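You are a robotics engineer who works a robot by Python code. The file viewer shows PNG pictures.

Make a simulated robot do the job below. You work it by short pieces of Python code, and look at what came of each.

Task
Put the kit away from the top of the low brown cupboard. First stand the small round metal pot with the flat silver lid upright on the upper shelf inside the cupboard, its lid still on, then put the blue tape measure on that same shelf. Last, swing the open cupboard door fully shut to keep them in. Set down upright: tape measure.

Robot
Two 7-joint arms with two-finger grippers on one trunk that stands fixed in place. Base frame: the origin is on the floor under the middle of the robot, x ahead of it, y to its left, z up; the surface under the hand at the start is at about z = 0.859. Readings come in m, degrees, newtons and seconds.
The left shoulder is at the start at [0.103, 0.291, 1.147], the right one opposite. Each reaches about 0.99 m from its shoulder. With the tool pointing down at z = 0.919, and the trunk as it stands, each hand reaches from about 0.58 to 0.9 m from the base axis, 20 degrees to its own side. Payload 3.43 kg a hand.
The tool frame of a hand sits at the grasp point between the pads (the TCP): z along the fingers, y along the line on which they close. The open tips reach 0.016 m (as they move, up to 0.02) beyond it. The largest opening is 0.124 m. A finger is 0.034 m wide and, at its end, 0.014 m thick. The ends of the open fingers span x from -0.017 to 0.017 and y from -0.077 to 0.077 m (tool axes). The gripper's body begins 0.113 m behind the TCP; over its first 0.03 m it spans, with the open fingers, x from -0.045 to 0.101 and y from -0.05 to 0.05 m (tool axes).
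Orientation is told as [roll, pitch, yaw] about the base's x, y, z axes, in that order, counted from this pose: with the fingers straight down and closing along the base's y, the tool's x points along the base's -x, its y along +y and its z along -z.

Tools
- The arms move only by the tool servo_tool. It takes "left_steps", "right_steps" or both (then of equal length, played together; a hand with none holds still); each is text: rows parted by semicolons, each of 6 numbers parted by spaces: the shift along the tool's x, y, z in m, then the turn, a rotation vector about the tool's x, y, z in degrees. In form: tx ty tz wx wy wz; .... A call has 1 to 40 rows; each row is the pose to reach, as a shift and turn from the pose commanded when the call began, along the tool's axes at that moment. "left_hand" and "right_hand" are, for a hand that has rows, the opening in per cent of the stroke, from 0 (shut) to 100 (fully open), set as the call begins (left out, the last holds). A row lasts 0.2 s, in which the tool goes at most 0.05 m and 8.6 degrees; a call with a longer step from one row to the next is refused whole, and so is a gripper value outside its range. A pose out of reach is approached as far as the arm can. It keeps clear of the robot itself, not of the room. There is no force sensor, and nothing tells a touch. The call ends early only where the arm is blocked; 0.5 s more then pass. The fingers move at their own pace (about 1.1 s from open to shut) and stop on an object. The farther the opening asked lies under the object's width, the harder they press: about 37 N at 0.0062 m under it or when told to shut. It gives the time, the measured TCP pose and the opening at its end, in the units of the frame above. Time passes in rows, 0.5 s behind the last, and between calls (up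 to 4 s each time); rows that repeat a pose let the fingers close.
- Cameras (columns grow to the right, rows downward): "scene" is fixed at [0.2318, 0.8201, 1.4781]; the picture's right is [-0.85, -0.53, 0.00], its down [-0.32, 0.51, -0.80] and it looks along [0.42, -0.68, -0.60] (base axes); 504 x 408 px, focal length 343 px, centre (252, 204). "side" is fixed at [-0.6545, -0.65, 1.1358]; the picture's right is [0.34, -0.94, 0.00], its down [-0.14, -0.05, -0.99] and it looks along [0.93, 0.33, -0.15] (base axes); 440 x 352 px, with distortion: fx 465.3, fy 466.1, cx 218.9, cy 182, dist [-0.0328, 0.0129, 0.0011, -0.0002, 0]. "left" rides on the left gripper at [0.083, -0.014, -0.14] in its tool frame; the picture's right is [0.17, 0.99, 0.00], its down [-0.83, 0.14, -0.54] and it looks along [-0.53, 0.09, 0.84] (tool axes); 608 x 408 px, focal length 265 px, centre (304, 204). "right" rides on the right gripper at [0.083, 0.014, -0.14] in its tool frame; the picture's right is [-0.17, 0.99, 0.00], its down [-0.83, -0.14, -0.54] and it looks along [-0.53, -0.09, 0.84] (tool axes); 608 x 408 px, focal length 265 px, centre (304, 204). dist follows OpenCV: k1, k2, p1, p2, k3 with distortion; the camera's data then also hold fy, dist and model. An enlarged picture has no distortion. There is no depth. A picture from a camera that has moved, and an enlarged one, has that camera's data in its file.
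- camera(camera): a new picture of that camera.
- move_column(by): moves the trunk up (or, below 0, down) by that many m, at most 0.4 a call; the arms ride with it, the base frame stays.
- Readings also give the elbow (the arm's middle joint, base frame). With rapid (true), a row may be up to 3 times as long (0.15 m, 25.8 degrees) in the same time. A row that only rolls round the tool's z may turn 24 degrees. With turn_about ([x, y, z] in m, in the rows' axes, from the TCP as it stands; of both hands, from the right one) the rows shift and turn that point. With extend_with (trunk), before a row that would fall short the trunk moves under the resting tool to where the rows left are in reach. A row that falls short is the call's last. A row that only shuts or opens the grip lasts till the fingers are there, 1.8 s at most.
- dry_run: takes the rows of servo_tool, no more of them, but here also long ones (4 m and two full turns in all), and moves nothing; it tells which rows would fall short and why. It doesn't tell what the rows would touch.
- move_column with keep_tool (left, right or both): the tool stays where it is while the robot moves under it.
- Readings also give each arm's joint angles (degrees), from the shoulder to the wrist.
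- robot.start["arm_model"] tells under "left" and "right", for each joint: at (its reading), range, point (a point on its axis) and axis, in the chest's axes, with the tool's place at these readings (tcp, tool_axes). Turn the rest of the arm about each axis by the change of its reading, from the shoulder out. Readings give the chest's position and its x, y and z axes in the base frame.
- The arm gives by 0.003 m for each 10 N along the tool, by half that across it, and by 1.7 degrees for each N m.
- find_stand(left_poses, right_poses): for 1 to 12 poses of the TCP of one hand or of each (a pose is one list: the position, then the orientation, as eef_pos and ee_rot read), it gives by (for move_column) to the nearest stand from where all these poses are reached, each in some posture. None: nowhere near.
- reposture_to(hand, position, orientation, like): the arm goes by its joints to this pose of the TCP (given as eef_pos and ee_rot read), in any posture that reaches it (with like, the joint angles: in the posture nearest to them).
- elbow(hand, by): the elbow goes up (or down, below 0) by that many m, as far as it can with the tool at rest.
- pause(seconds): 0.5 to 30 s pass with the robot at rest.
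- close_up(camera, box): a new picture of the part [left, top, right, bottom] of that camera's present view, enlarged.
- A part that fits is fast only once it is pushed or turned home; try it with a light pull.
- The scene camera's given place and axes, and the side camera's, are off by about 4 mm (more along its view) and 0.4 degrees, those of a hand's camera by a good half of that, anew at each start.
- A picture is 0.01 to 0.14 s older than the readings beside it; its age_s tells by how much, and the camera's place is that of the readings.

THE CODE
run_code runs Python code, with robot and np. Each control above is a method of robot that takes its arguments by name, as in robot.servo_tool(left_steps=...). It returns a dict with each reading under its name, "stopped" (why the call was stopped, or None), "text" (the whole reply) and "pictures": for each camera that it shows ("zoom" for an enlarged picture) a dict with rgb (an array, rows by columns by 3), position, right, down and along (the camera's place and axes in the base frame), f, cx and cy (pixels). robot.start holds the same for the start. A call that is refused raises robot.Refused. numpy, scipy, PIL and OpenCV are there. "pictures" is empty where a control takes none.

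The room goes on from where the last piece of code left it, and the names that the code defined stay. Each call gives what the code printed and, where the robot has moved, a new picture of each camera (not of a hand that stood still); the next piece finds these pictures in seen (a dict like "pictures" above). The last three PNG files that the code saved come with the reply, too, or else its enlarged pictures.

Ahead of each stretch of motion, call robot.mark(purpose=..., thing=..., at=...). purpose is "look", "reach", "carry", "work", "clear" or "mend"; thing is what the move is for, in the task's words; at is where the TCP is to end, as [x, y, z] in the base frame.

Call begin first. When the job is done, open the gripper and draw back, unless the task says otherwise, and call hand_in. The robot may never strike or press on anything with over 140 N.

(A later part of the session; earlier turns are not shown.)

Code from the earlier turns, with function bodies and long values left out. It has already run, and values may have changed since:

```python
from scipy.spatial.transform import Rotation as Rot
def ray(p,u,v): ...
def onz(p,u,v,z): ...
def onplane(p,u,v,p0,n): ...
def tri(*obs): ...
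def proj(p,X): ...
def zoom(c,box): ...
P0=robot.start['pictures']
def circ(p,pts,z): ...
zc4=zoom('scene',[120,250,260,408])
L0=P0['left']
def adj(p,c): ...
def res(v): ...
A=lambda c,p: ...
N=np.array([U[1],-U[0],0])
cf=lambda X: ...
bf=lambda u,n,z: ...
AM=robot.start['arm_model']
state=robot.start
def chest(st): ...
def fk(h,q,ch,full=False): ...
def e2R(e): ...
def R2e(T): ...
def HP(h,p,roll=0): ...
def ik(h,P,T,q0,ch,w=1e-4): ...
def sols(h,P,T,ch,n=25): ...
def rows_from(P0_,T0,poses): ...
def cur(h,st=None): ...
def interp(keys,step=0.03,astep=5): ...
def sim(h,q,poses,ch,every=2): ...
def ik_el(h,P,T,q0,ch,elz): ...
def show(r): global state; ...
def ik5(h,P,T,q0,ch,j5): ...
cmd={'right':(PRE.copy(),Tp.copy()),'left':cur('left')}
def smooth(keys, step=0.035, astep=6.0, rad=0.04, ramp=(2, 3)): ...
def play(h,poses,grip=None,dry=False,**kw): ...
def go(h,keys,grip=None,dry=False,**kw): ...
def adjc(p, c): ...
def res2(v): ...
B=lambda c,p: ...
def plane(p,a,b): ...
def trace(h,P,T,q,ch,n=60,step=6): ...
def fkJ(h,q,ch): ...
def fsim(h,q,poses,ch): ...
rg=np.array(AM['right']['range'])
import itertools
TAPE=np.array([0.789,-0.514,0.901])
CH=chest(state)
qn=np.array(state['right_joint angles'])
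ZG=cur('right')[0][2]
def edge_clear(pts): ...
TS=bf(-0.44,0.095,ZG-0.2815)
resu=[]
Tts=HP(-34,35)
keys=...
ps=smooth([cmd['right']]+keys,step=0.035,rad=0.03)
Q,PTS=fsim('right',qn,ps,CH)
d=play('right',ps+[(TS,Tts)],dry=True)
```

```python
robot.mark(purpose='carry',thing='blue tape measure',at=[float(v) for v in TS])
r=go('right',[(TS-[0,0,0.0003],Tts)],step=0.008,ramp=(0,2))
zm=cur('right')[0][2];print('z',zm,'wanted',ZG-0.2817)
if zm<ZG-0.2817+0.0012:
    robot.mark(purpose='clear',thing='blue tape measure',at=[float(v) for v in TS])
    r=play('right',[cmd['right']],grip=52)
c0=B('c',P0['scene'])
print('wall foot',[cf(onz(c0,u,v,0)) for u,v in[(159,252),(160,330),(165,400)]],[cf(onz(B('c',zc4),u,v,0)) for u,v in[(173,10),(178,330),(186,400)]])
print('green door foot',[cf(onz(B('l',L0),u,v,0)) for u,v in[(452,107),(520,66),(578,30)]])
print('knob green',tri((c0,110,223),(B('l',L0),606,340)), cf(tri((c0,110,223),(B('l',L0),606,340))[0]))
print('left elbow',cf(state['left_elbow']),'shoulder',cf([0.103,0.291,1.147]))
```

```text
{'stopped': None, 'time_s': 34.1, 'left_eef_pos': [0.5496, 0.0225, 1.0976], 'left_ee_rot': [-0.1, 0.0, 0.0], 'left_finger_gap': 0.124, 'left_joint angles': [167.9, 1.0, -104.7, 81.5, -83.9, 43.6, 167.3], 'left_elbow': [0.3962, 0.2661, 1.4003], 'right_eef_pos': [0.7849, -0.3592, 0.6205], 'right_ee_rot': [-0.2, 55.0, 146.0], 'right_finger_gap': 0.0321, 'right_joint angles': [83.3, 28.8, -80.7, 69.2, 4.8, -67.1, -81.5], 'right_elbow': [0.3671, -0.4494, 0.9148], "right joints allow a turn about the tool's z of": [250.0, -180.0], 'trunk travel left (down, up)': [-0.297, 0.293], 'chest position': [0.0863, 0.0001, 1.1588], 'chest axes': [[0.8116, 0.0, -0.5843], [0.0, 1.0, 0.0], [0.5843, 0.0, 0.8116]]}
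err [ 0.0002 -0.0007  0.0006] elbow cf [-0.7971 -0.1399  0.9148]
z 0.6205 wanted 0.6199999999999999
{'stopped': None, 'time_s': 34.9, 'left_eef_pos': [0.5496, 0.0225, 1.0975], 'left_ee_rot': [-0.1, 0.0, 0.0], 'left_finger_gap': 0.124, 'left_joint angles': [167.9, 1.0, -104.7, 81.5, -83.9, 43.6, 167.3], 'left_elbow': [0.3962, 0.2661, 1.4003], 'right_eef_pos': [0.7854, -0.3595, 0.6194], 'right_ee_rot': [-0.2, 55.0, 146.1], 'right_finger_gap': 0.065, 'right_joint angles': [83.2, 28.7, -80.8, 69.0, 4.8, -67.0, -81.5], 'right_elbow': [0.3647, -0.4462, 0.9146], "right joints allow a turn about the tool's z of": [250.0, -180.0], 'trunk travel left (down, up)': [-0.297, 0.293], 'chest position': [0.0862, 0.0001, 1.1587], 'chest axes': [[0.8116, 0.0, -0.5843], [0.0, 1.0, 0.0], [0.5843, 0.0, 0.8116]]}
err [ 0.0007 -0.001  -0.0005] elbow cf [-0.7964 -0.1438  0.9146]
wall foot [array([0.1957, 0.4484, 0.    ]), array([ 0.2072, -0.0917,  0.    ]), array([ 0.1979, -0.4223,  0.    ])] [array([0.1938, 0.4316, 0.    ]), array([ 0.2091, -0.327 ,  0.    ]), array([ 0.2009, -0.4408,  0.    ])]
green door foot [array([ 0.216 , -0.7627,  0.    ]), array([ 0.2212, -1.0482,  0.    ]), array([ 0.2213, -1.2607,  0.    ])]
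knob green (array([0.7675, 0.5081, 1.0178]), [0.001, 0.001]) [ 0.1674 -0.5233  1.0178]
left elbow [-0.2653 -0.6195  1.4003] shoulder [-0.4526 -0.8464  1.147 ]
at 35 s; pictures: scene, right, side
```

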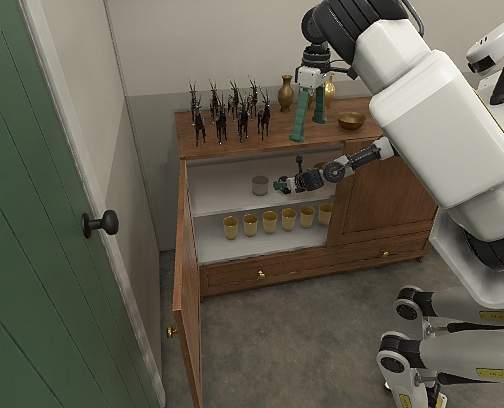

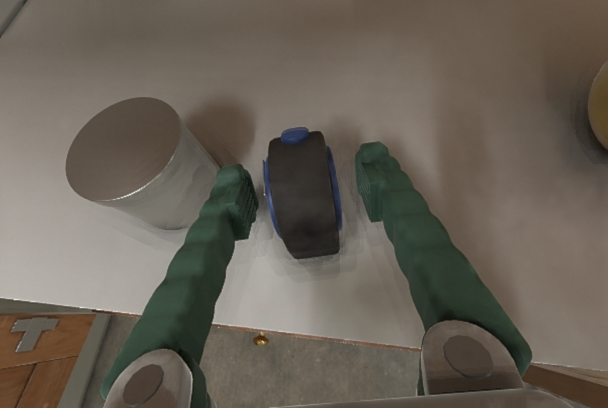

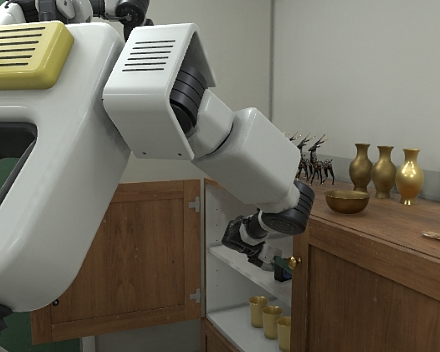

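```python
CH=chest(state);ql=np.array(state['left_joint angles']);rgl=np.array(AM['left']['range'])
PIV=np.array([0.0,-0.018])
def doorpt(a,r_,off,z):
    a=np.radians(a);d=np.array([-np.cos(a),-np.sin(a)]);o=np.array([np.sin(a),-np.cos(a)])
    x=PIV+r_*d+off*o;return bf(x[0],x[1],z)
print(cf(doorpt(95.8,0.64,-0.019,0.86)),cf(doorpt(0,0.64,0,0.86)))
print(np.round(HP(0,90,180),2),np.round(cur('left')[1],2))
def bsim(h,q,poses,ch):
    rg_=np.array(AM[h]['range']);q=np.array(q,float);Q=[];PTS=[];E=[]
    for P,T in poses:
        for k in range(4):
            p,t,pts,J=fkJ(h,q,ch);e=np.r_[P-p,Rot.from_matrix(T@t.T).as_rotvec()]
            dq=np.linalg.pinv(J)@e
            m=np.where(dq>0,rg_[:,1]-q,q-rg_[:,0]);w=np.clip(m/30,0.01,1)**2
            Jw=J*w;dq=w*(J.T@np.linalg.solve(Jw@J.T+1e-7*np.eye(6),e))
            q=np.clip(q+np.clip(np.degrees(dq),-15,15),rg_[:,0],rg_[:,1])
        p,t,pts,J=fkJ(h,q,ch);Q.append(q);PTS.append(pts);E.append(np.linalg.norm(P-p)+0.1*Rot.from_matrix(T@t.T).magnitude())
    return np.array(Q),np.array(PTS),np.array(E)
resu=[]
for r_,p0,p1,h0,h1,roll in itertools.product((0.38,0.45),(60,75),(55,70),(-30,0),(-45,-20),(180,90,0,-90)):
    T0_=HP(h0,p0,roll);S0=doorpt(95.8,r_,0.05,0.825)
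    keys=[(S0+[0,0,0.10],T0_),(S0,T0_)]+[(doorpt(a,r_,0.02,0.825),HP(h1+(h0-h1)*a/95,p1+(p0-p1)*a/95,roll)) for a in np.linspace(92,0,9)]
    Q,PTS,E=bsim('left',ql,interp([cmd['left']]+keys,0.05,8),CH)
    mar=np.minimum(Q-rgl[:,0],rgl[:,1]-Q)[-16:].min(0)
    umax=max(cf(p[j])[0] for p in PTS for j in(3,4,5))
    if E.max()<0.003:resu.append((round(np.linalg.norm(np.diff(Q,axis=0),axis=1).sum()),(r_,p0,p1,h0,h1,roll),np.round(mar),round(umax,2),np.round(Q[-1])))
resu.sort(key=lambda a:a[0]);print(len(resu))
for a in resu[:30]:print(*a)
```

```text
[ 0.0458 -0.6566  0.86  ] [-0.64  -0.018  0.86 ]
[[-1. -0.  0.]
 [-0.  1.  0.]
 [-0. -0. -1.]] [[-1.  0.  0.]
 [ 0.  1. -0.]
 [ 0. -0. -1.]]
16
237 (0.38, 60, 55, 0, -45, 180) [27.  4. 23. 30. 32. 89. 16.] 0.0 [ 128.  -19. -110.   48.  -44.   -1.  118.]
238 (0.38, 75, 55, 0, -45, 180) [ 27.   4.  24.  37.  28. 100.  17.] 0.04 [ 128.  -19. -110.   49.  -44.   -0.  118.]
267 (0.38, 75, 55, -30, -45, 180) [ 28.   5.  24.  38.  32. 102.  34.] 0.07 [ 127.  -18. -109.   48.  -45.   -1.  117.]
268 (0.38, 60, 55, -30, -45, 180) [29.  5. 24. 32. 39. 95. 34.] 0.06 [ 128.  -18. -109.   48.  -44.   -1.  117.]
290 (0.45, 75, 55, 0, -45, 180) [24.  1. 23. 23. 20. 93.  6.] 0.05 [118. -22. -88.  46. -54. -20. 104.]
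292 (0.38, 60, 55, 0, -45, -90) [ 22.   4.  14.  30.  39.  92. 103.] 0.0 [ 130.  -19. -114.   49.  -42.    2.   31.]
298 (0.38, 75, 55, 0, -45, -90) [ 23.   4.  16.  36.  34. 102. 104.] 0.04 [ 129.  -19. -114.   49.  -42.    2.   31.]
302 (0.45, 60, 55, 0, -45, 180) [27.  1. 24. 17. 17. 82.  4.] 0.01 [118. -22. -88.  46. -54. -20. 104.]
318 (0.45, 75, 55, -30, -45, 180) [25.  1. 23. 24. 30. 96. 22.] 0.08 [119. -22. -89.  46. -54. -19. 105.]
333 (0.45, 60, 55, -30, -45, 180) [27.  1. 23. 18. 30. 87. 23.] 0.06 [118. -22. -89.  46. -54. -19. 105.]
338 (0.38, 75, 55, -30, -45, -90) [ 24.   4.  17.  37.  38. 101. 122.] 0.07 [ 129.  -19. -112.   49.  -43.    0.   29.]
340 (0.38, 60, 55, -30, -45, -90) [ 24.   4.  15.  31.  42.  96. 121.] 0.06 [ 129.  -19. -113.   49.  -42.    1.   30.]
356 (0.45, 75, 55, 0, -45, -90) [20.  1. 16. 22. 30. 96. 93.] 0.05 [118. -22. -89.  46. -54. -19.  15.]
362 (0.45, 60, 55, 0, -45, -90) [21.  1. 15. 17. 30. 84. 90.] 0.01 [118. -22. -89.  46. -54. -19.  15.]
395 (0.45, 75, 55, -30, -45, -90) [ 21.   1.  16.  23.  30.  96. 111.] 0.08 [119. -22. -89.  46. -54. -19.  15.]
409 (0.45, 60, 55, -30, -45, -90) [ 22.   1.  15.  18.  30.  88. 111.] 0.06 [119. -22. -89.  46. -54. -19.  15.]
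at 35 s; pictures: none, as the robot has not moved
```

```python
def smooth_n(keys,n,**kw):
    lo,hi=0.005,0.05
    for i in range(14):
        mid=(lo+hi)/2;ps=smooth(keys,step=mid,astep=mid*170,**kw)
        if len(ps)>n:lo=mid
        else:hi=mid;best=ps
    return best+[best[-1]]*(n-len(best))
RR=0.40;ZD=0.83
Tl0=HP(-20,75,180);S0=doorpt(95.8,RR,0.052,ZD);print(cf(S0),S0)
def doorpose(a,off=0.026):
    f=a/95.8
    return doorpt(a,RR,off,ZD),HP(-44.4+24.4*f,55+20*min(1,f*1.25),180)
keysL=[(S0+[0,0,0.115],Tl0),(S0,Tl0)]
arc=[doorpose(a,0.023+0.012*a/95.8) for a in np.linspace(93,0,24)]
PARK=bf(-0.59,0.01,1.02)
keysR=[(TS-0.065*Tts[:,2]-[0,0,0.012],Tts),(bf(-0.43,-0.09,0.67),HP(-22,31)),(bf(-0.42,-0.09,0.925),HP(-8,23)),(PARK,HP(-6,15))]
psR=smooth([cmd['right']]+keysR,step=0.04,rad=0.03);n=len(psR);print(n)
psL=smooth_n([cmd['left']]+keysL,n,rad=0.04)
Q,PTS,E=bsim('right',state['right_joint angles'],psR,CH)
for i in range(0,n,2):print(i,np.round(cf(psR[i][0]),3),np.round(Q[i]),round(edge_clear(PTS[i]),3),round(E[i],3))
Q,PTS,E=bsim('left',ql,psL+arc,CH)
for i in range(0,len(Q),3):print(i,np.round(cf((psL+arc)[i][0]),3),np.round(Q[i]),[np.round(cf(PTS[i][j]),2) for j in(3,4,5)],round(E[i],3))
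print(robot.dry_run(left_steps=rows_from(*cmd['left'],psL+arc[2::3]),right_steps=rows_from(*cmd['right'],psR+[psR[-1]]*8))['text'])
```

```text
[ 0.0922 -0.4107  0.83  ] [0.7954 0.3756 0.83  ]
19
0 [-0.442  0.083  0.626] [ 83.  29. -81.  72.   5. -70. -81.] 0.105 0.0
2 [-0.446  0.022  0.649] [ 85.  32. -88.  86.   9. -79. -81.] 0.123 0.0
4 [-0.435 -0.055  0.663] [  93.   31. -106.   96.   16.  -86.  -77.] 0.131 0.0
6 [-0.428 -0.09   0.722] [ 102.   31. -115.  107.   17.  -91.  -75.] 0.151 0.0
8 [-0.425 -0.09   0.801] [ 108.   36. -113.  117.   16.  -93.  -80.] 0.175 0.0
10 [-0.422 -0.09   0.88 ] [ 110.   41. -105.  125.   16.  -93.  -91.] 0.193 0.0
12 [-0.452 -0.071  0.943] [ 109.   50.  -98.  133.   19.  -90. -101.] 0.207 0.0
14 [-0.513 -0.035  0.977] [ 108.   63.  -95.  139.   26.  -81. -110.] 0.224 0.0
16 [-0.567 -0.004  1.007] [  96.   81.  -90.  144.   55.  -73. -157.] 0.233 0.132
18 [-0.59  0.01  1.02] [ 119.   71.  -98.  144.   55.  -68. -157.] 0.268 0.196
0 [-0.321 -0.341  1.094] [ 168.    2. -105.   83.  -83.   43.  167.] [array([-0.26, -0.63,  1.4 ]), array([-0.37, -0.37,  1.4 ]), array([-0.32, -0.34,  1.34])] 0.0
3 [-0.237 -0.355  1.063] [ 165.   11. -110.   86.  -79.   36.  158.] [array([-0.21, -0.66,  1.38]), array([-0.29, -0.39,  1.37]), array([-0.24, -0.37,  1.31])] 0.0
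6 [-0.142 -0.371  1.029] [ 162.   18. -116.   85.  -75.   30.  146.] [array([-0.17, -0.69,  1.36]), array([-0.2 , -0.42,  1.34]), array([-0.16, -0.4 ,  1.27])] 0.0
9 [-0.047 -0.387  0.995] [ 159.   24. -123.   79.  -69.   27.  131.] [array([-0.14, -0.72,  1.33]), array([-0.11, -0.44,  1.3 ]), array([-0.07, -0.43,  1.24])] 0.0
12 [ 0.048 -0.403  0.961] [ 154.   27. -127.   68.  -64.   27.  115.] [array([-0.12, -0.73,  1.3 ]), array([-0.02, -0.47,  1.27]), array([ 0.02, -0.45,  1.2 ])] 0.0
15 [ 0.092 -0.411  0.881] [ 145.   29. -129.   61.  -56.   25.  109.] [array([-0.1 , -0.72,  1.24]), array([ 0.03, -0.48,  1.19]), array([ 0.07, -0.47,  1.12])] 0.0
18 [ 0.092 -0.411  0.83 ] [ 140.   29. -129.   61.  -52.   22.  109.] [array([-0.1 , -0.72,  1.22]), array([ 0.03, -0.48,  1.14]), array([ 0.07, -0.47,  1.07])] 0.0
21 [-0.002 -0.419  0.83 ] [ 144.   35. -124.   85.  -54.   10.  119.] [array([-0.09, -0.76,  1.23]), array([-0.05, -0.5 ,  1.14]), array([-0.03, -0.48,  1.07])] 0.0
24 [-0.088 -0.41   0.83 ] [ 144.   34. -121.   99.  -55.    2.  129.] [array([-0.09, -0.75,  1.24]), array([-0.12, -0.5 ,  1.14]), array([-0.11, -0.47,  1.07])] 0.0
27 [-0.169 -0.382  0.83 ] [ 144.   30. -118.  108.  -54.   -5.  138.] [array([-0.1 , -0.72,  1.24]), array([-0.19, -0.48,  1.14]), array([-0.19, -0.46,  1.06])] 0.0
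30 [-0.243 -0.337  0.83 ] [ 142.   21. -116.  109.  -54.  -10.  145.] [array([-0.12, -0.67,  1.24]), array([-0.26, -0.45,  1.13]), array([-0.26, -0.43,  1.06])] 0.0
33 [-0.306 -0.278  0.83 ] [ 140.   11. -113.  104.  -53.  -13.  147.] [array([-0.16, -0.61,  1.23]), array([-0.32, -0.4 ,  1.13]), array([-0.32, -0.38,  1.05])] 0.0
36 [-0.354 -0.206  0.83 ] [ 138.    1. -112.   93.  -51.  -12.  144.] [array([-0.21, -0.56,  1.22]), array([-0.36, -0.35,  1.12]), array([-0.37, -0.32,  1.04])] 0.0
39 [-0.386 -0.126  0.83 ] [ 135.   -9. -111.   76.  -48.   -9.  136.] [array([-0.26, -0.52,  1.19]), array([-0.39, -0.29,  1.11]), array([-0.39, -0.26,  1.04])] 0.0
42 [-0.4   -0.041  0.83 ] [ 128.  -19. -107.   50.  -46.   -4.  119.] [array([-0.32, -0.49,  1.15]), array([-0.4 , -0.23,  1.1 ]), array([-0.4 , -0.18,  1.03])] 0.0
left hand would fall short: row 26, 27 (row 26: the arm would meet the robot's body; short by 0.009 m and 0.0 degrees; no clear posture reaches the last pose from here; it does with the tool turned by [-1.0, -14.0, 6.0] degrees about the base axes; with extend_with the robot looks for a place from which the rows are in reach)
right hand would fall short: row 17, 18, 19, 20, 21, 22, 23, 24, 25, 26, 27 (row 17: joint 4, 5, 7 at its end (1 is at the shoulder); short by 0.021 m and 1.0 degrees; another posture of the arm reaches the last pose; with extend_with the robot looks for a place from which the rows are in reach)
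at 35 s; pictures: scene, side
```

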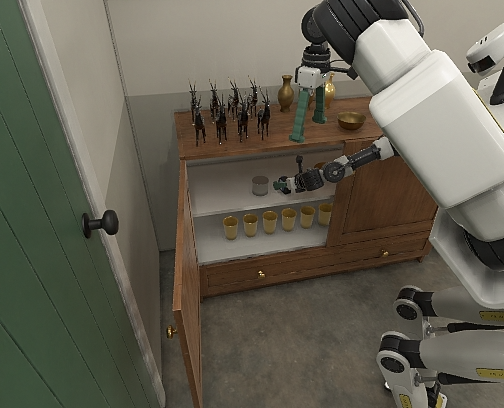

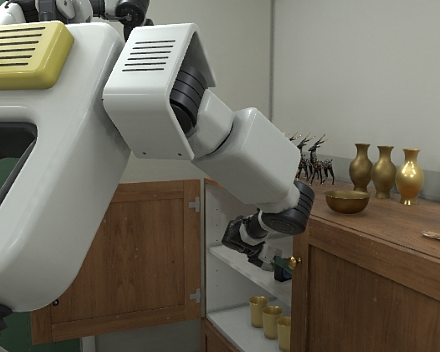

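```python
PARK=bf(-0.57,0.10,0.99)
keysR=[(TS-0.065*Tts[:,2]-[0,0,0.012],Tts),(bf(-0.425,-0.09,0.67),HP(-22,31)),(bf(-0.41,-0.09,0.925),HP(-8,24)),(PARK,HP(-8,20))]
psR=smooth([cmd['right']]+keysR,step=0.04,rad=0.03);n=len(psR);print(n,play('right',psR,dry=True))
def mk(RR,h1,p1):
    S0=doorpt(95.8,RR,0.052,ZD)
    def dp(a,off):
        f=a/95.8;return doorpt(a,RR,off,ZD),HP(h1+(-20-h1)*f,p1+(75-p1)*min(1,f*1.25),180)
    return [(S0+[0,0,0.115],Tl0),(S0,Tl0)],dp
for RR,h1,p1 in[(0.40,-55,42),(0.37,-45,45),(0.37,-55,45),(0.34,-45,50),(0.34,-55,45)]:
    kl,dp=mk(RR,h1,p1);arc=[dp(a,0.023+0.012*a/95.8) for a in np.linspace(93,0,24)]+[dp(0,0.010)]
    Q,PTS,E=bsim('left',ql,interp([cmd['left']]+kl,0.04,6)+arc,CH)
    print(RR,h1,p1,np.round(Q[-1]),play('left',kl+arc,dry=True))
```

```text
20 every row is in reach
0.4 -55 42 [ 126.  -10. -112.   61.  -25.   -7.  110.] left hand would fall short: row 26 (row 26: the arm would meet the robot's body; short by 0.02 m and 1.0 degrees; another posture of the arm reaches the last pose; with extend_with the robot looks for a place from which the rows are in reach)
0.37 -45 45 [ 127.  -12. -112.   59.  -32.  -10.  119.] left hand would fall short: row 26 (row 26: the arm would meet the robot's body; short by 0.018 m and 1.0 degrees; another posture of the arm reaches the last pose; with extend_with the robot looks for a place from which the rows are in reach)
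0.37 -55 45 [ 127.  -10. -112.   57.  -28.   -1.  109.] left hand would fall short: row 26 (row 26: the arm would meet the robot's body; short by 0.018 m and 1.0 degrees; another posture of the arm reaches the last pose; with extend_with the robot looks for a place from which the rows are in reach)
0.34 -45 50 [ 127.  -14. -112.   51.  -37.   -2.  116.] left hand would fall short: row 25 (row 25: the arm would meet the robot's body; short by 0.024 m and 2.0 degrees; another posture of the arm reaches the last pose; with extend_with the robot looks for a place from which the rows are in reach)
0.34 -55 45 [ 126.   -9. -113.   55.  -27.    2.  107.] left hand would fall short: row 26 (row 26: the arm would meet the robot's body; short by 0.011 m and 1.0 degrees; another posture of the arm reaches the last pose; with extend_with the robot looks for a place from which the rows are in reach)
at 35 s; pictures: scene, side
```

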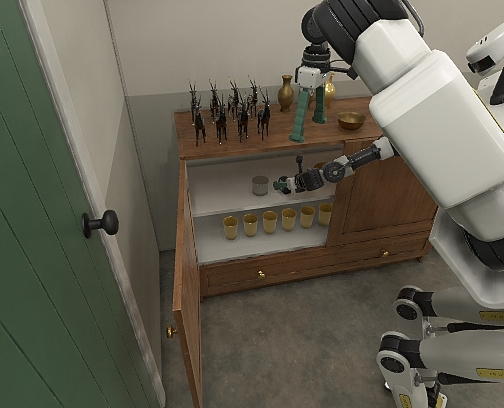

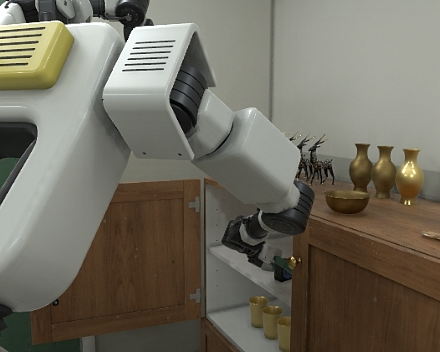

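```python
for RR,h1,p1 in[(0.40,-60,25),(0.37,-60,30),(0.37,-70,35),(0.34,-65,35),(0.34,-55,25),(0.37,-45,20),(0.30,-60,40)]:
    kl,dp=mk(RR,h1,p1);arc=[dp(a,0.023+0.012*a/95.8) for a in np.linspace(93,0,24)]+[dp(0,0.010)]
    Q,PTS,E=bsim('left',ql,interp([cmd['left']]+kl,0.04,6)+arc,CH)
    print(RR,h1,p1,np.round(Q[-1]),play('left',kl+arc,dry=True)[:130])
```

```text
0.4 -60 25 [ 118.   -3. -114.   67.   -1.  -10.   97.] every row is in reach
0.37 -60 30 [ 120.   -2. -113.   65.   -8.   -5.   99.] every row is in reach
0.37 -70 35 [ 122.   -5. -112.   56.  -13.   11.   93.] every row is in reach
0.34 -65 35 [ 122.   -3. -112.   57.  -14.    7.   95.] every row is in reach
0.34 -55 25 [ 118.    0. -114.   66.   -1.  -11.   98.] every row is in reach
0.37 -45 20 [ 119.   -4. -121.   71.    6.  -30.  106.] every row is in reach
0.3 -60 40 [ 119.   -3. -102.   51.  -27.    5.   88.] every row is in reach
at 35 s; pictures: scene, side
```

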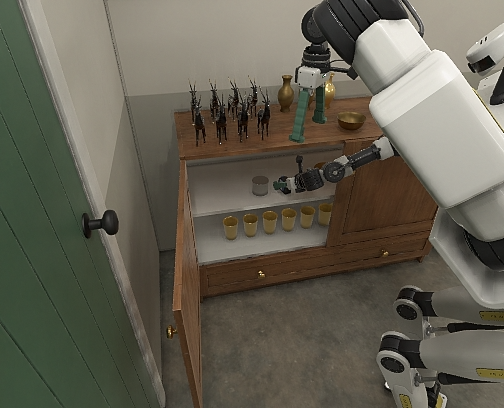

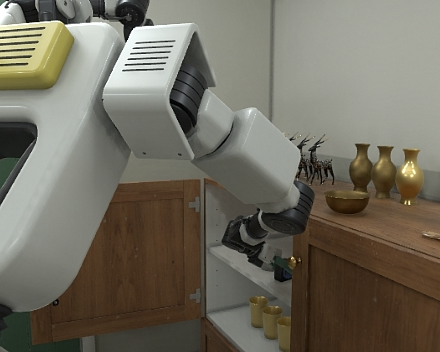

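```python
robot.mark(purpose='clear',thing='blue tape measure',at=[float(v) for v in PARK])
r=play('right',psR)
zq4=zoom('scene',[235,150,335,215]);zq5=zoom('side',[235,225,315,289])
RR=0.39;kl,dp=mk(RR,-58,27)
for a in(95.8,90,80,70,60,50,40,20,0):
    P,T=dp(a,0.024+0.011*a/95.8);an=np.radians(a);o=np.array([np.sin(an),-np.cos(an)])
    out=[]
    for loc in([0.10,-0.014,-0.15],[0.045,-0.03,-0.113],[0.0,-0.05,-0.113]):
        c=cf(P+T@loc);out.append((round((c[:2]-PIV)@o,3),round(c[2],3)))
    print(a,np.array(out).ravel())
```

```text
{'stopped': None, 'time_s': 40.6, 'left_eef_pos': [0.5497, 0.0224, 1.0976], 'left_ee_rot': [-0.1, 0.0, 0.0], 'left_finger_gap': 0.124, 'left_joint angles': [168.0, 0.9, -104.7, 81.5, -84.0, 43.6, 167.2], 'left_elbow': [0.3962, 0.2661, 1.4003], 'right_eef_pos': [0.6979, -0.4556, 0.991], 'right_ee_rot': [-0.7, 70.0, 171.3], 'right_finger_gap': 0.065, 'right_joint angles': [56.0, 38.9, 8.9, 123.9, -58.2, -60.7, -98.2], 'right_elbow': [0.2368, -0.5346, 0.8812], "right joints allow a turn about the tool's z of": [310.0, -90.0], 'trunk travel left (down, up)': [-0.297, 0.293], 'chest position': [0.0864, 0.0001, 1.1585], 'chest axes': [[0.8114, -0.0001, -0.5845], [0.0001, 1.0, 0.0], [0.5845, 0.0, 0.8114]]}
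err [ 0.0006 -0.0007  0.001 ] elbow cf [-0.9491 -0.1734  0.8812]
95.8 [-0.045  0.949 -0.027  0.928 -0.023  0.939]
90 [-0.03   0.949 -0.021  0.928 -0.023  0.939]
80 [ 0.     0.949 -0.007  0.928 -0.02   0.939]
70 [ 0.033  0.939  0.01   0.922 -0.014  0.937]
60 [0.07  0.923 0.033 0.913 0.    0.932]
50 [0.109 0.905 0.059 0.903 0.021 0.926]
40 [0.146 0.887 0.086 0.891 0.046 0.919]
20 [0.197 0.848 0.131 0.867 0.098 0.902]
0 [0.201 0.809 0.149 0.841 0.134 0.881]
at 41 s; pictures: scene, right, side, 075_zoom.png, 076_zoom.png
```

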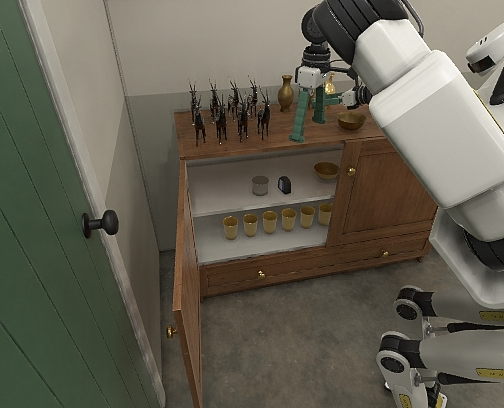

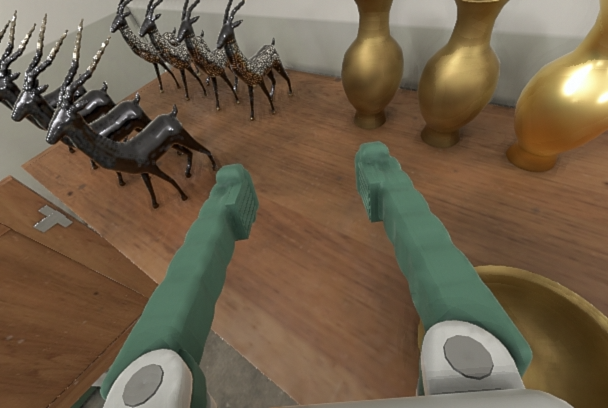

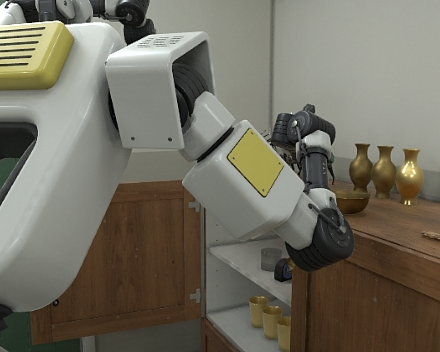

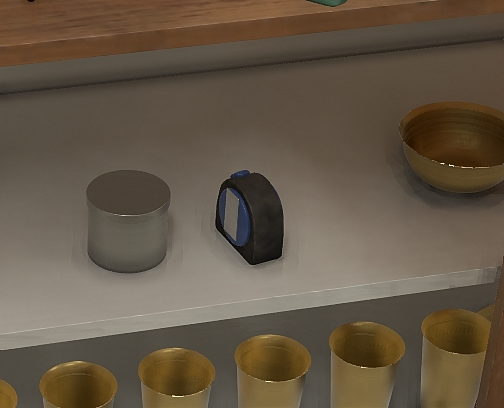

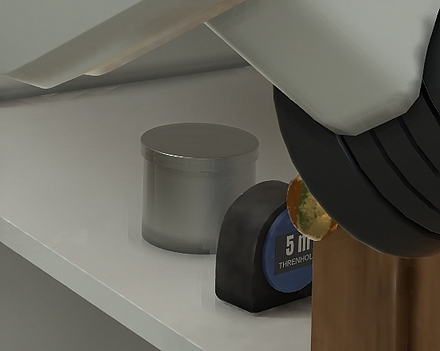

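```python
psL=smooth([cmd['left']]+kl,step=0.04,rad=0.035);print(len(psL))
print([np.round(cf(p),3) for p,_ in psL[-9:]])
arc=[dp(a,0.024+0.011*a/95.8) for a in np.linspace(93,0,12)]
d=play('left',psL+arc,dry=True);print(d);assert 'every row' in d
robot.mark(purpose='reach',thing='open cupboard door',at=[float(v) for v in kl[-1][0]])
r=play('left',psL,grip=0)
```

```text
17
[array([-0.044, -0.381,  0.994]), array([-0.008, -0.386,  0.981]), array([ 0.028, -0.392,  0.968]), array([ 0.064, -0.397,  0.954]), array([ 0.089, -0.4  ,  0.926]), array([ 0.091, -0.401,  0.888]), array([ 0.091, -0.401,  0.859]), array([ 0.091, -0.401,  0.84 ]), array([ 0.091, -0.401,  0.83 ])]
every row is in reach
{'stopped': None, 'time_s': 44.5, 'left_eef_pos': [0.8024, 0.3658, 0.8316], 'left_ee_rot': [0.0, -14.9, -20.1], 'left_finger_gap': 0.0001, 'left_joint angles': [136.5, 28.3, -119.9, 56.2, -58.7, 18.6, 103.6], 'left_elbow': [0.4511, 0.4494, 1.1951], 'right_eef_pos': [0.6978, -0.4556, 0.9913], 'right_ee_rot': [-0.6, 70.0, 171.3], 'right_finger_gap': 0.065, 'right_joint angles': [55.8, 38.7, 8.9, 123.9, -58.0, -60.8, -98.5], 'right_elbow': [0.2334, -0.5381, 0.8823], "left joints allow a turn about the tool's z of": [290.0, -80.0], 'trunk travel left (down, up)': [-0.297, 0.293], 'chest position': [0.0862, 0.0001, 1.1592], 'chest axes': [[0.8118, 0.0, -0.584], [0.0, 1.0, 0.0], [0.584, 0.0, 0.8118]]}
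err [ 0.0006 -0.0021  0.0016] elbow cf [-0.0959 -0.7084  1.1951]
at 44 s; pictures: scene, left, side
```

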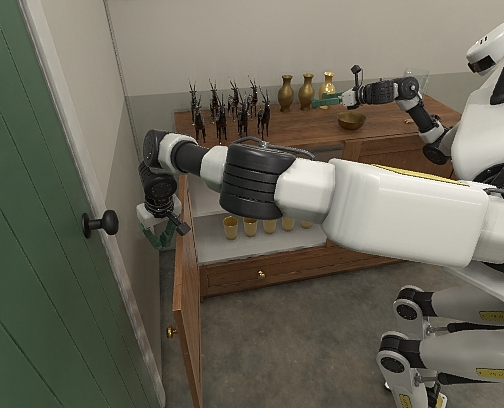

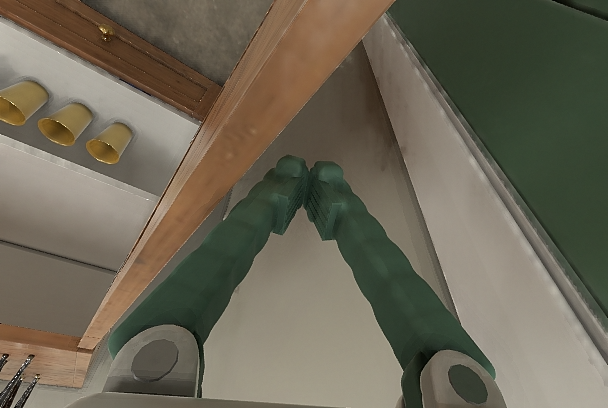

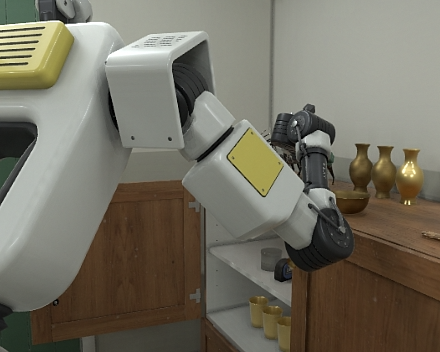

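```python
arc=[dp(a,0.0255+0.0095*a/95.8) for a in np.linspace(93,0,40)]
ps=smooth([cmd['left']]+arc,step=0.024,astep=5,rad=0.01,ramp=(3,7));print(len(ps))
d=play('left',ps,dry=True);print(d);assert 'every row' in d
robot.mark(purpose='work',thing='open cupboard door',at=[float(v) for v in ps[-1][0]])
r=play('left',ps)
print(cf(cur('left')[0]),cf(ps[-1][0]))
```

```text
34
every row is in reach
{'stopped': None, 'time_s': 51.5, 'left_eef_pos': [0.7211, -0.226, 0.8294], 'left_ee_rot': [-0.1, -62.7, -58.1], 'left_finger_gap': 0.0001, 'left_joint angles': [117.3, 0.2, -110.2, 71.5, -5.8, -13.5, 95.1], 'left_elbow': [0.4842, 0.2617, 1.081], 'right_eef_pos': [0.6981, -0.4557, 0.9909], 'right_ee_rot': [-0.6, 70.0, 171.3], 'right_finger_gap': 0.065, 'right_joint angles': [55.4, 38.7, 8.8, 123.7, -57.1, -60.7, -99.4], 'right_elbow': [0.2333, -0.5343, 0.8824], "left joints allow a turn about the tool's z of": [50.0, -160.0], 'trunk travel left (down, up)': [-0.297, 0.293], 'chest position': [0.0865, -0.0001, 1.1598], 'chest axes': [[0.8123, 0.0, -0.5832], [0.0, 1.0, 0.0], [0.5832, 0.0, 0.8123]]}
err [ 0.0004 -0.0001 -0.0006] elbow cf [-0.2069 -0.5535  1.081 ]
[-0.3898 -0.0431  0.8294] [-0.39   -0.0435  0.83  ]
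at 52 s; pictures: scene, left, side
```

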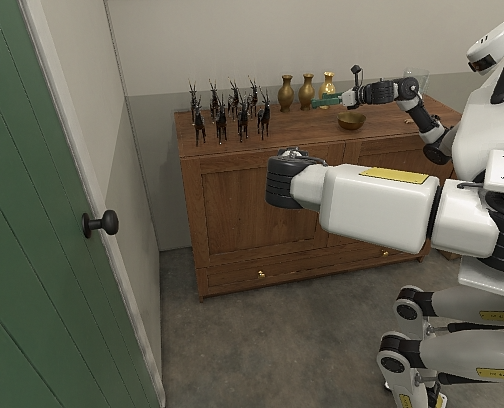

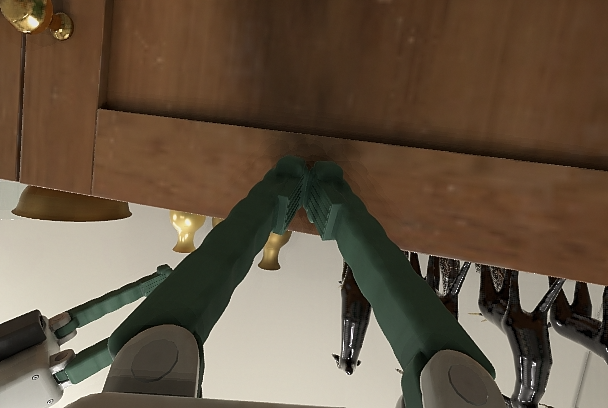

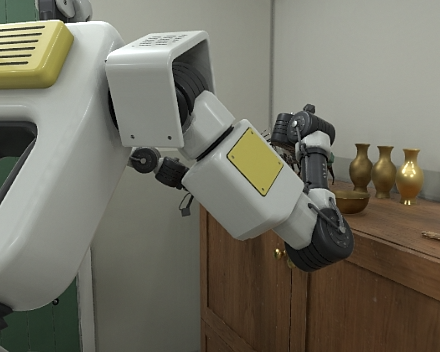

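```python
y1=zoom('left',[0,130,110,204]);y2=zoom('side',[255,235,335,345]);y3=zoom('scene',[290,215,370,280])
```

```text
at 52 s; pictures: 084_zoom.png, 085_zoom.png, 086_zoom.png
```

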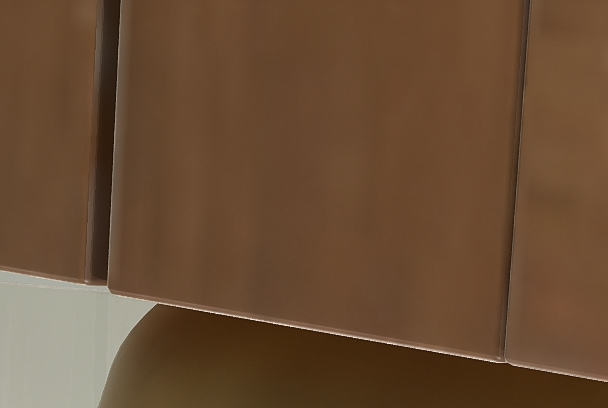

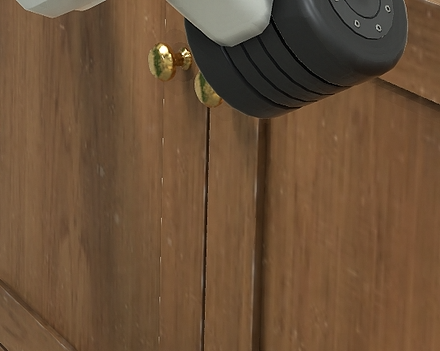

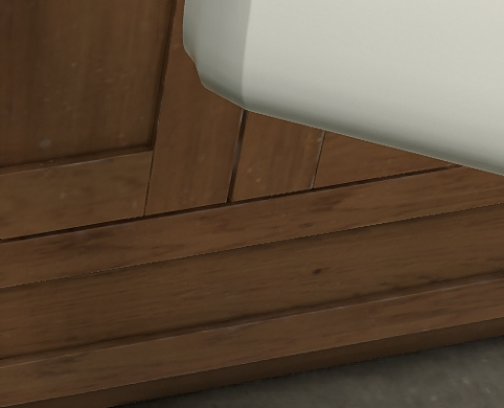

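```python
P,T=cmd['left']
robot.mark(purpose='work',thing='open cupboard door',at=[float(v) for v in P+0.0035*N])
r=play('left',[(P+0.002*N,T),(P+0.0035*N,T)])
print(cf(cur('left')[0]),cf(cmd['left'][0]))
y1b=zoom('left',[0,130,110,204]);y3b=zoom('scene',[290,215,370,280])
```

```text
{'stopped': None, 'time_s': 52.2, 'left_eef_pos': [0.7236, -0.2288, 0.8298], 'left_ee_rot': [-0.2, -62.8, -58.0], 'left_finger_gap': 0.0001, 'left_joint angles': [117.1, -0.4, -110.1, 70.4, -6.0, -13.0, 95.1], 'left_elbow': [0.4829, 0.2566, 1.0804], 'right_eef_pos': [0.698, -0.4557, 0.991], 'right_ee_rot': [-0.6, 70.0, 171.3], 'right_finger_gap': 0.065, 'right_joint angles': [55.4, 38.7, 8.8, 123.7, -57.1, -60.7, -99.4], 'right_elbow': [0.2333, -0.5343, 0.8824], "left joints allow a turn about the tool's z of": [50.0, -160.0], 'trunk travel left (down, up)': [-0.297, 0.293], 'chest position': [0.0864, -0.0001, 1.1598], 'chest axes': [[0.8124, 0.0, -0.5831], [0.0, 1.0, 0.0], [0.5831, 0.0, 0.8124]]}
err [ 0.0004 -0.0005 -0.0002] elbow cf [-0.2115 -0.5509  1.0804]
[-0.39   -0.0393  0.8298] [-0.39 -0.04  0.83]
at 52 s; pictures: scene, side, 088_zoom.png, 089_zoom.png
```

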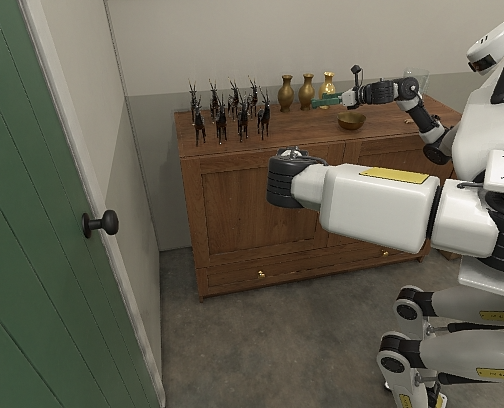

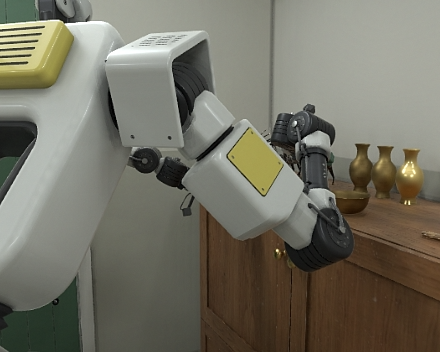

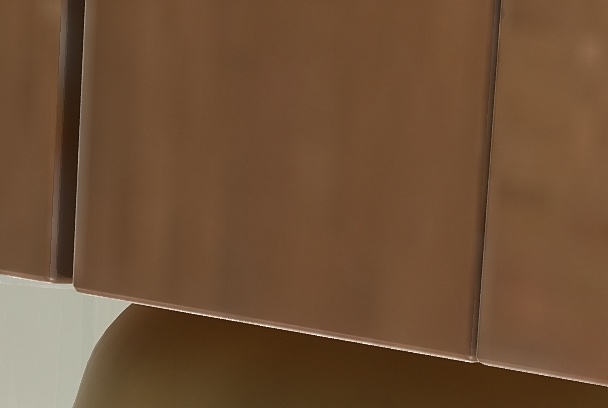

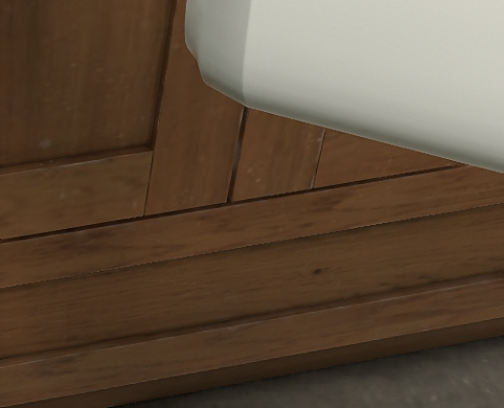

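```python
from scipy.ndimage import gaussian_filter
def edgefit(p,x0,x1,line,w=6,sign=1):
    g=gaussian_filter(p['rgb'].astype(float).mean(2),(0.7,1.5));d=np.gradient(g,axis=0)*sign;pts=[]
    for x in range(x0,x1,2):
        y=int(round(np.polyval(line,x)));s=d[y-w:y+w+1,x];k=int(np.clip(s.argmax(),1,2*w-1))
        pts.append((x,y-w+k+0.5*(s[k-1]-s[k+1])/(s[k-1]-2*s[k]+s[k+1]+1e-9)))
    pts=np.array(pts);c=np.polyfit(*pts.T,1);ok=np.abs(np.polyval(c,pts[:,0])-pts[:,1])<1;return np.polyfit(*pts[ok].T,1)
a=edgefit(y3b,10,222,[-0.162,240],5,-1);b=edgefit(y3b,242,430,[-0.155,238],5,-1);print(a,b,np.polyval(a,231),np.polyval(b,231))
print([cf(onz(B('c',y3b),x,np.polyval(a,x),0.277)) for x in(10,222)],[cf(onz(B('c',y3b),x,np.polyval(b,x),0.277)) for x in(242,430)])
y4=zoom('scene',[175,225,375,290]);y5=zoom('left',[0,0,110,74]);y6=zoom('side',[268,238,308,278])
```

```text
[ -0.1657 239.1201] [ -0.1663 239.8664] 200.83647215706975 201.44359060903886
[array([-0.4688, -0.0062,  0.277 ]), array([-0.6461, -0.009 ,  0.277 ])] [array([-0.6629, -0.0099,  0.277 ]), array([-0.8265, -0.0125,  0.277 ])]
at 52 s; pictures: 091_zoom.png, 092_zoom.png, 093_zoom.png
```

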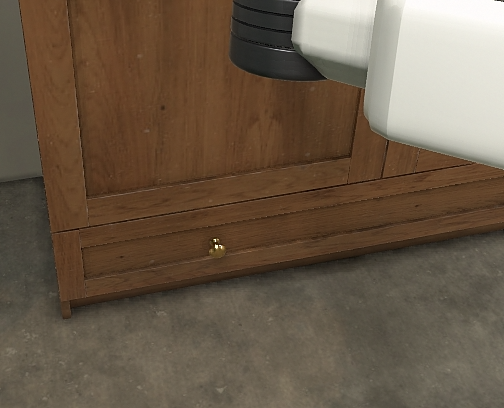

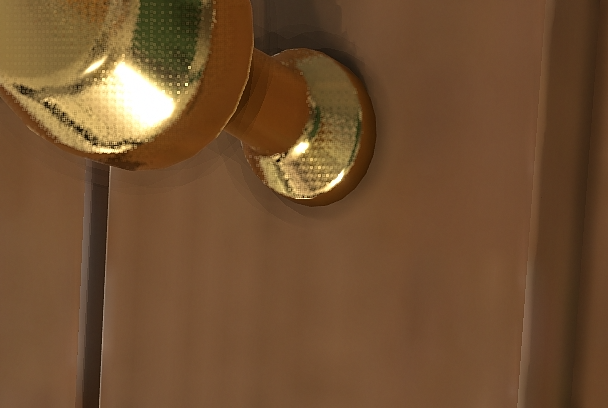

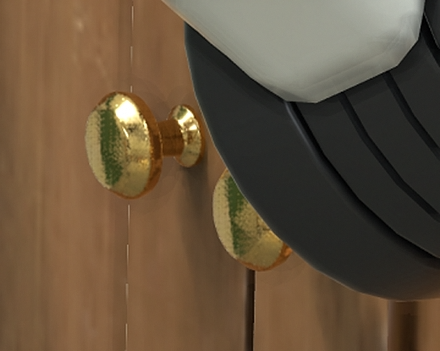

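```python
P,T=cmd['left'];END=bf(-0.30,-0.19,0.93);Te=HP(-50,40,180)
ps=smooth([cmd['left'],(P-0.04*T[:,2],T),(END,Te)],step=0.04,rad=0.02,ramp=(1,2))
d=play('left',ps,dry=True);print(d);assert 'every row' in d
robot.mark(purpose='clear',thing='cupboard door',at=[float(v) for v in END])
r=play('left',ps,grip=100)
f1=zoom('scene',[165,60,405,300]);f2=zoom('left',[0,60,300,262]);f3=zoom('scene',[290,215,370,280])
```

```text
every row is in reach
{'stopped': None, 'time_s': 54.1, 'left_eef_pos': [0.6775, -0.0601, 0.9305], 'left_ee_rot': [0.1, -49.8, -50.0], 'left_finger_gap': 0.1239, 'left_joint angles': [136.0, 20.6, -105.0, 103.5, -33.7, -19.4, 117.4], 'left_elbow': [0.472, 0.3962, 1.2066], 'right_eef_pos': [0.6978, -0.4557, 0.9913], 'right_ee_rot': [-0.6, 70.0, 171.3], 'right_finger_gap': 0.065, 'right_joint angles': [55.8, 38.6, 9.0, 123.8, -57.9, -60.8, -98.8], 'right_elbow': [0.2318, -0.5337, 0.8808], "left joints allow a turn about the tool's z of": [310.0, -70.0], 'trunk travel left (down, up)': [-0.297, 0.293], 'chest position': [0.0865, 0.0001, 1.1583], 'chest axes': [[0.8119, 0.0001, -0.5838], [-0.0001, 1.0, 0.0001], [0.5838, 0.0, 0.8119]]}
err [-0.0014 -0.001   0.0005] elbow cf [-0.1193 -0.6563  1.2066]
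at 54 s; pictures: scene, left, side, 096_zoom.png, 097_zoom.png, 098_zoom.png
```

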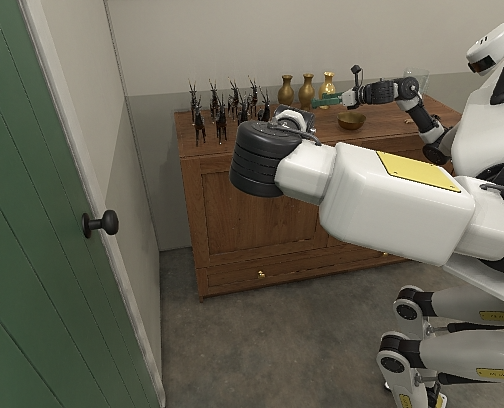

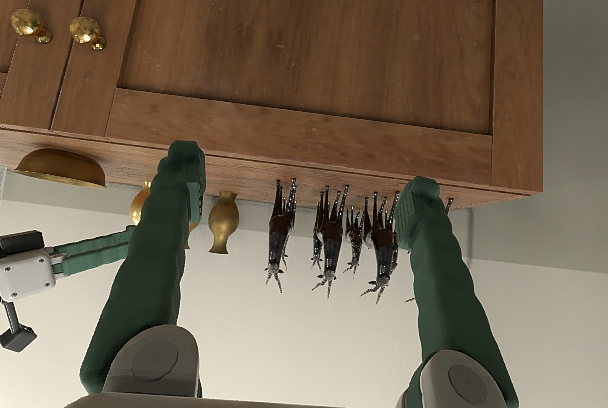

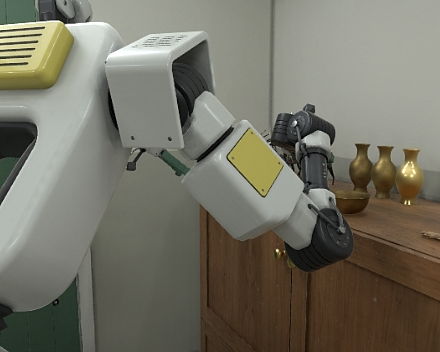

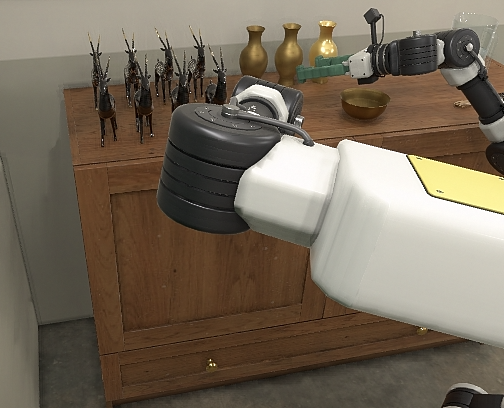

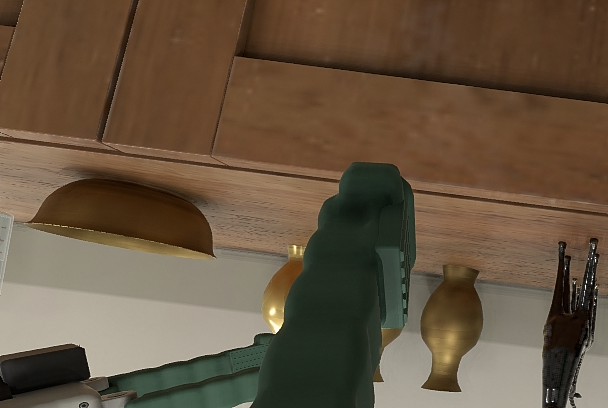

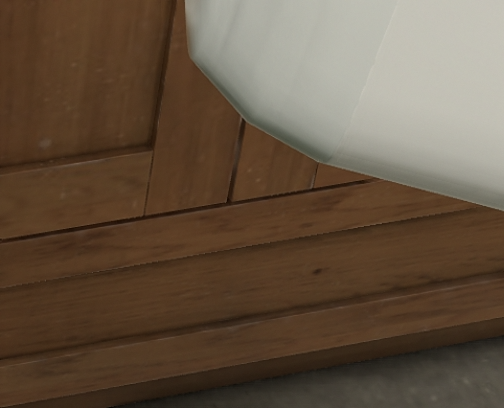

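Request:
hand_in()

```text
Handed in.
```

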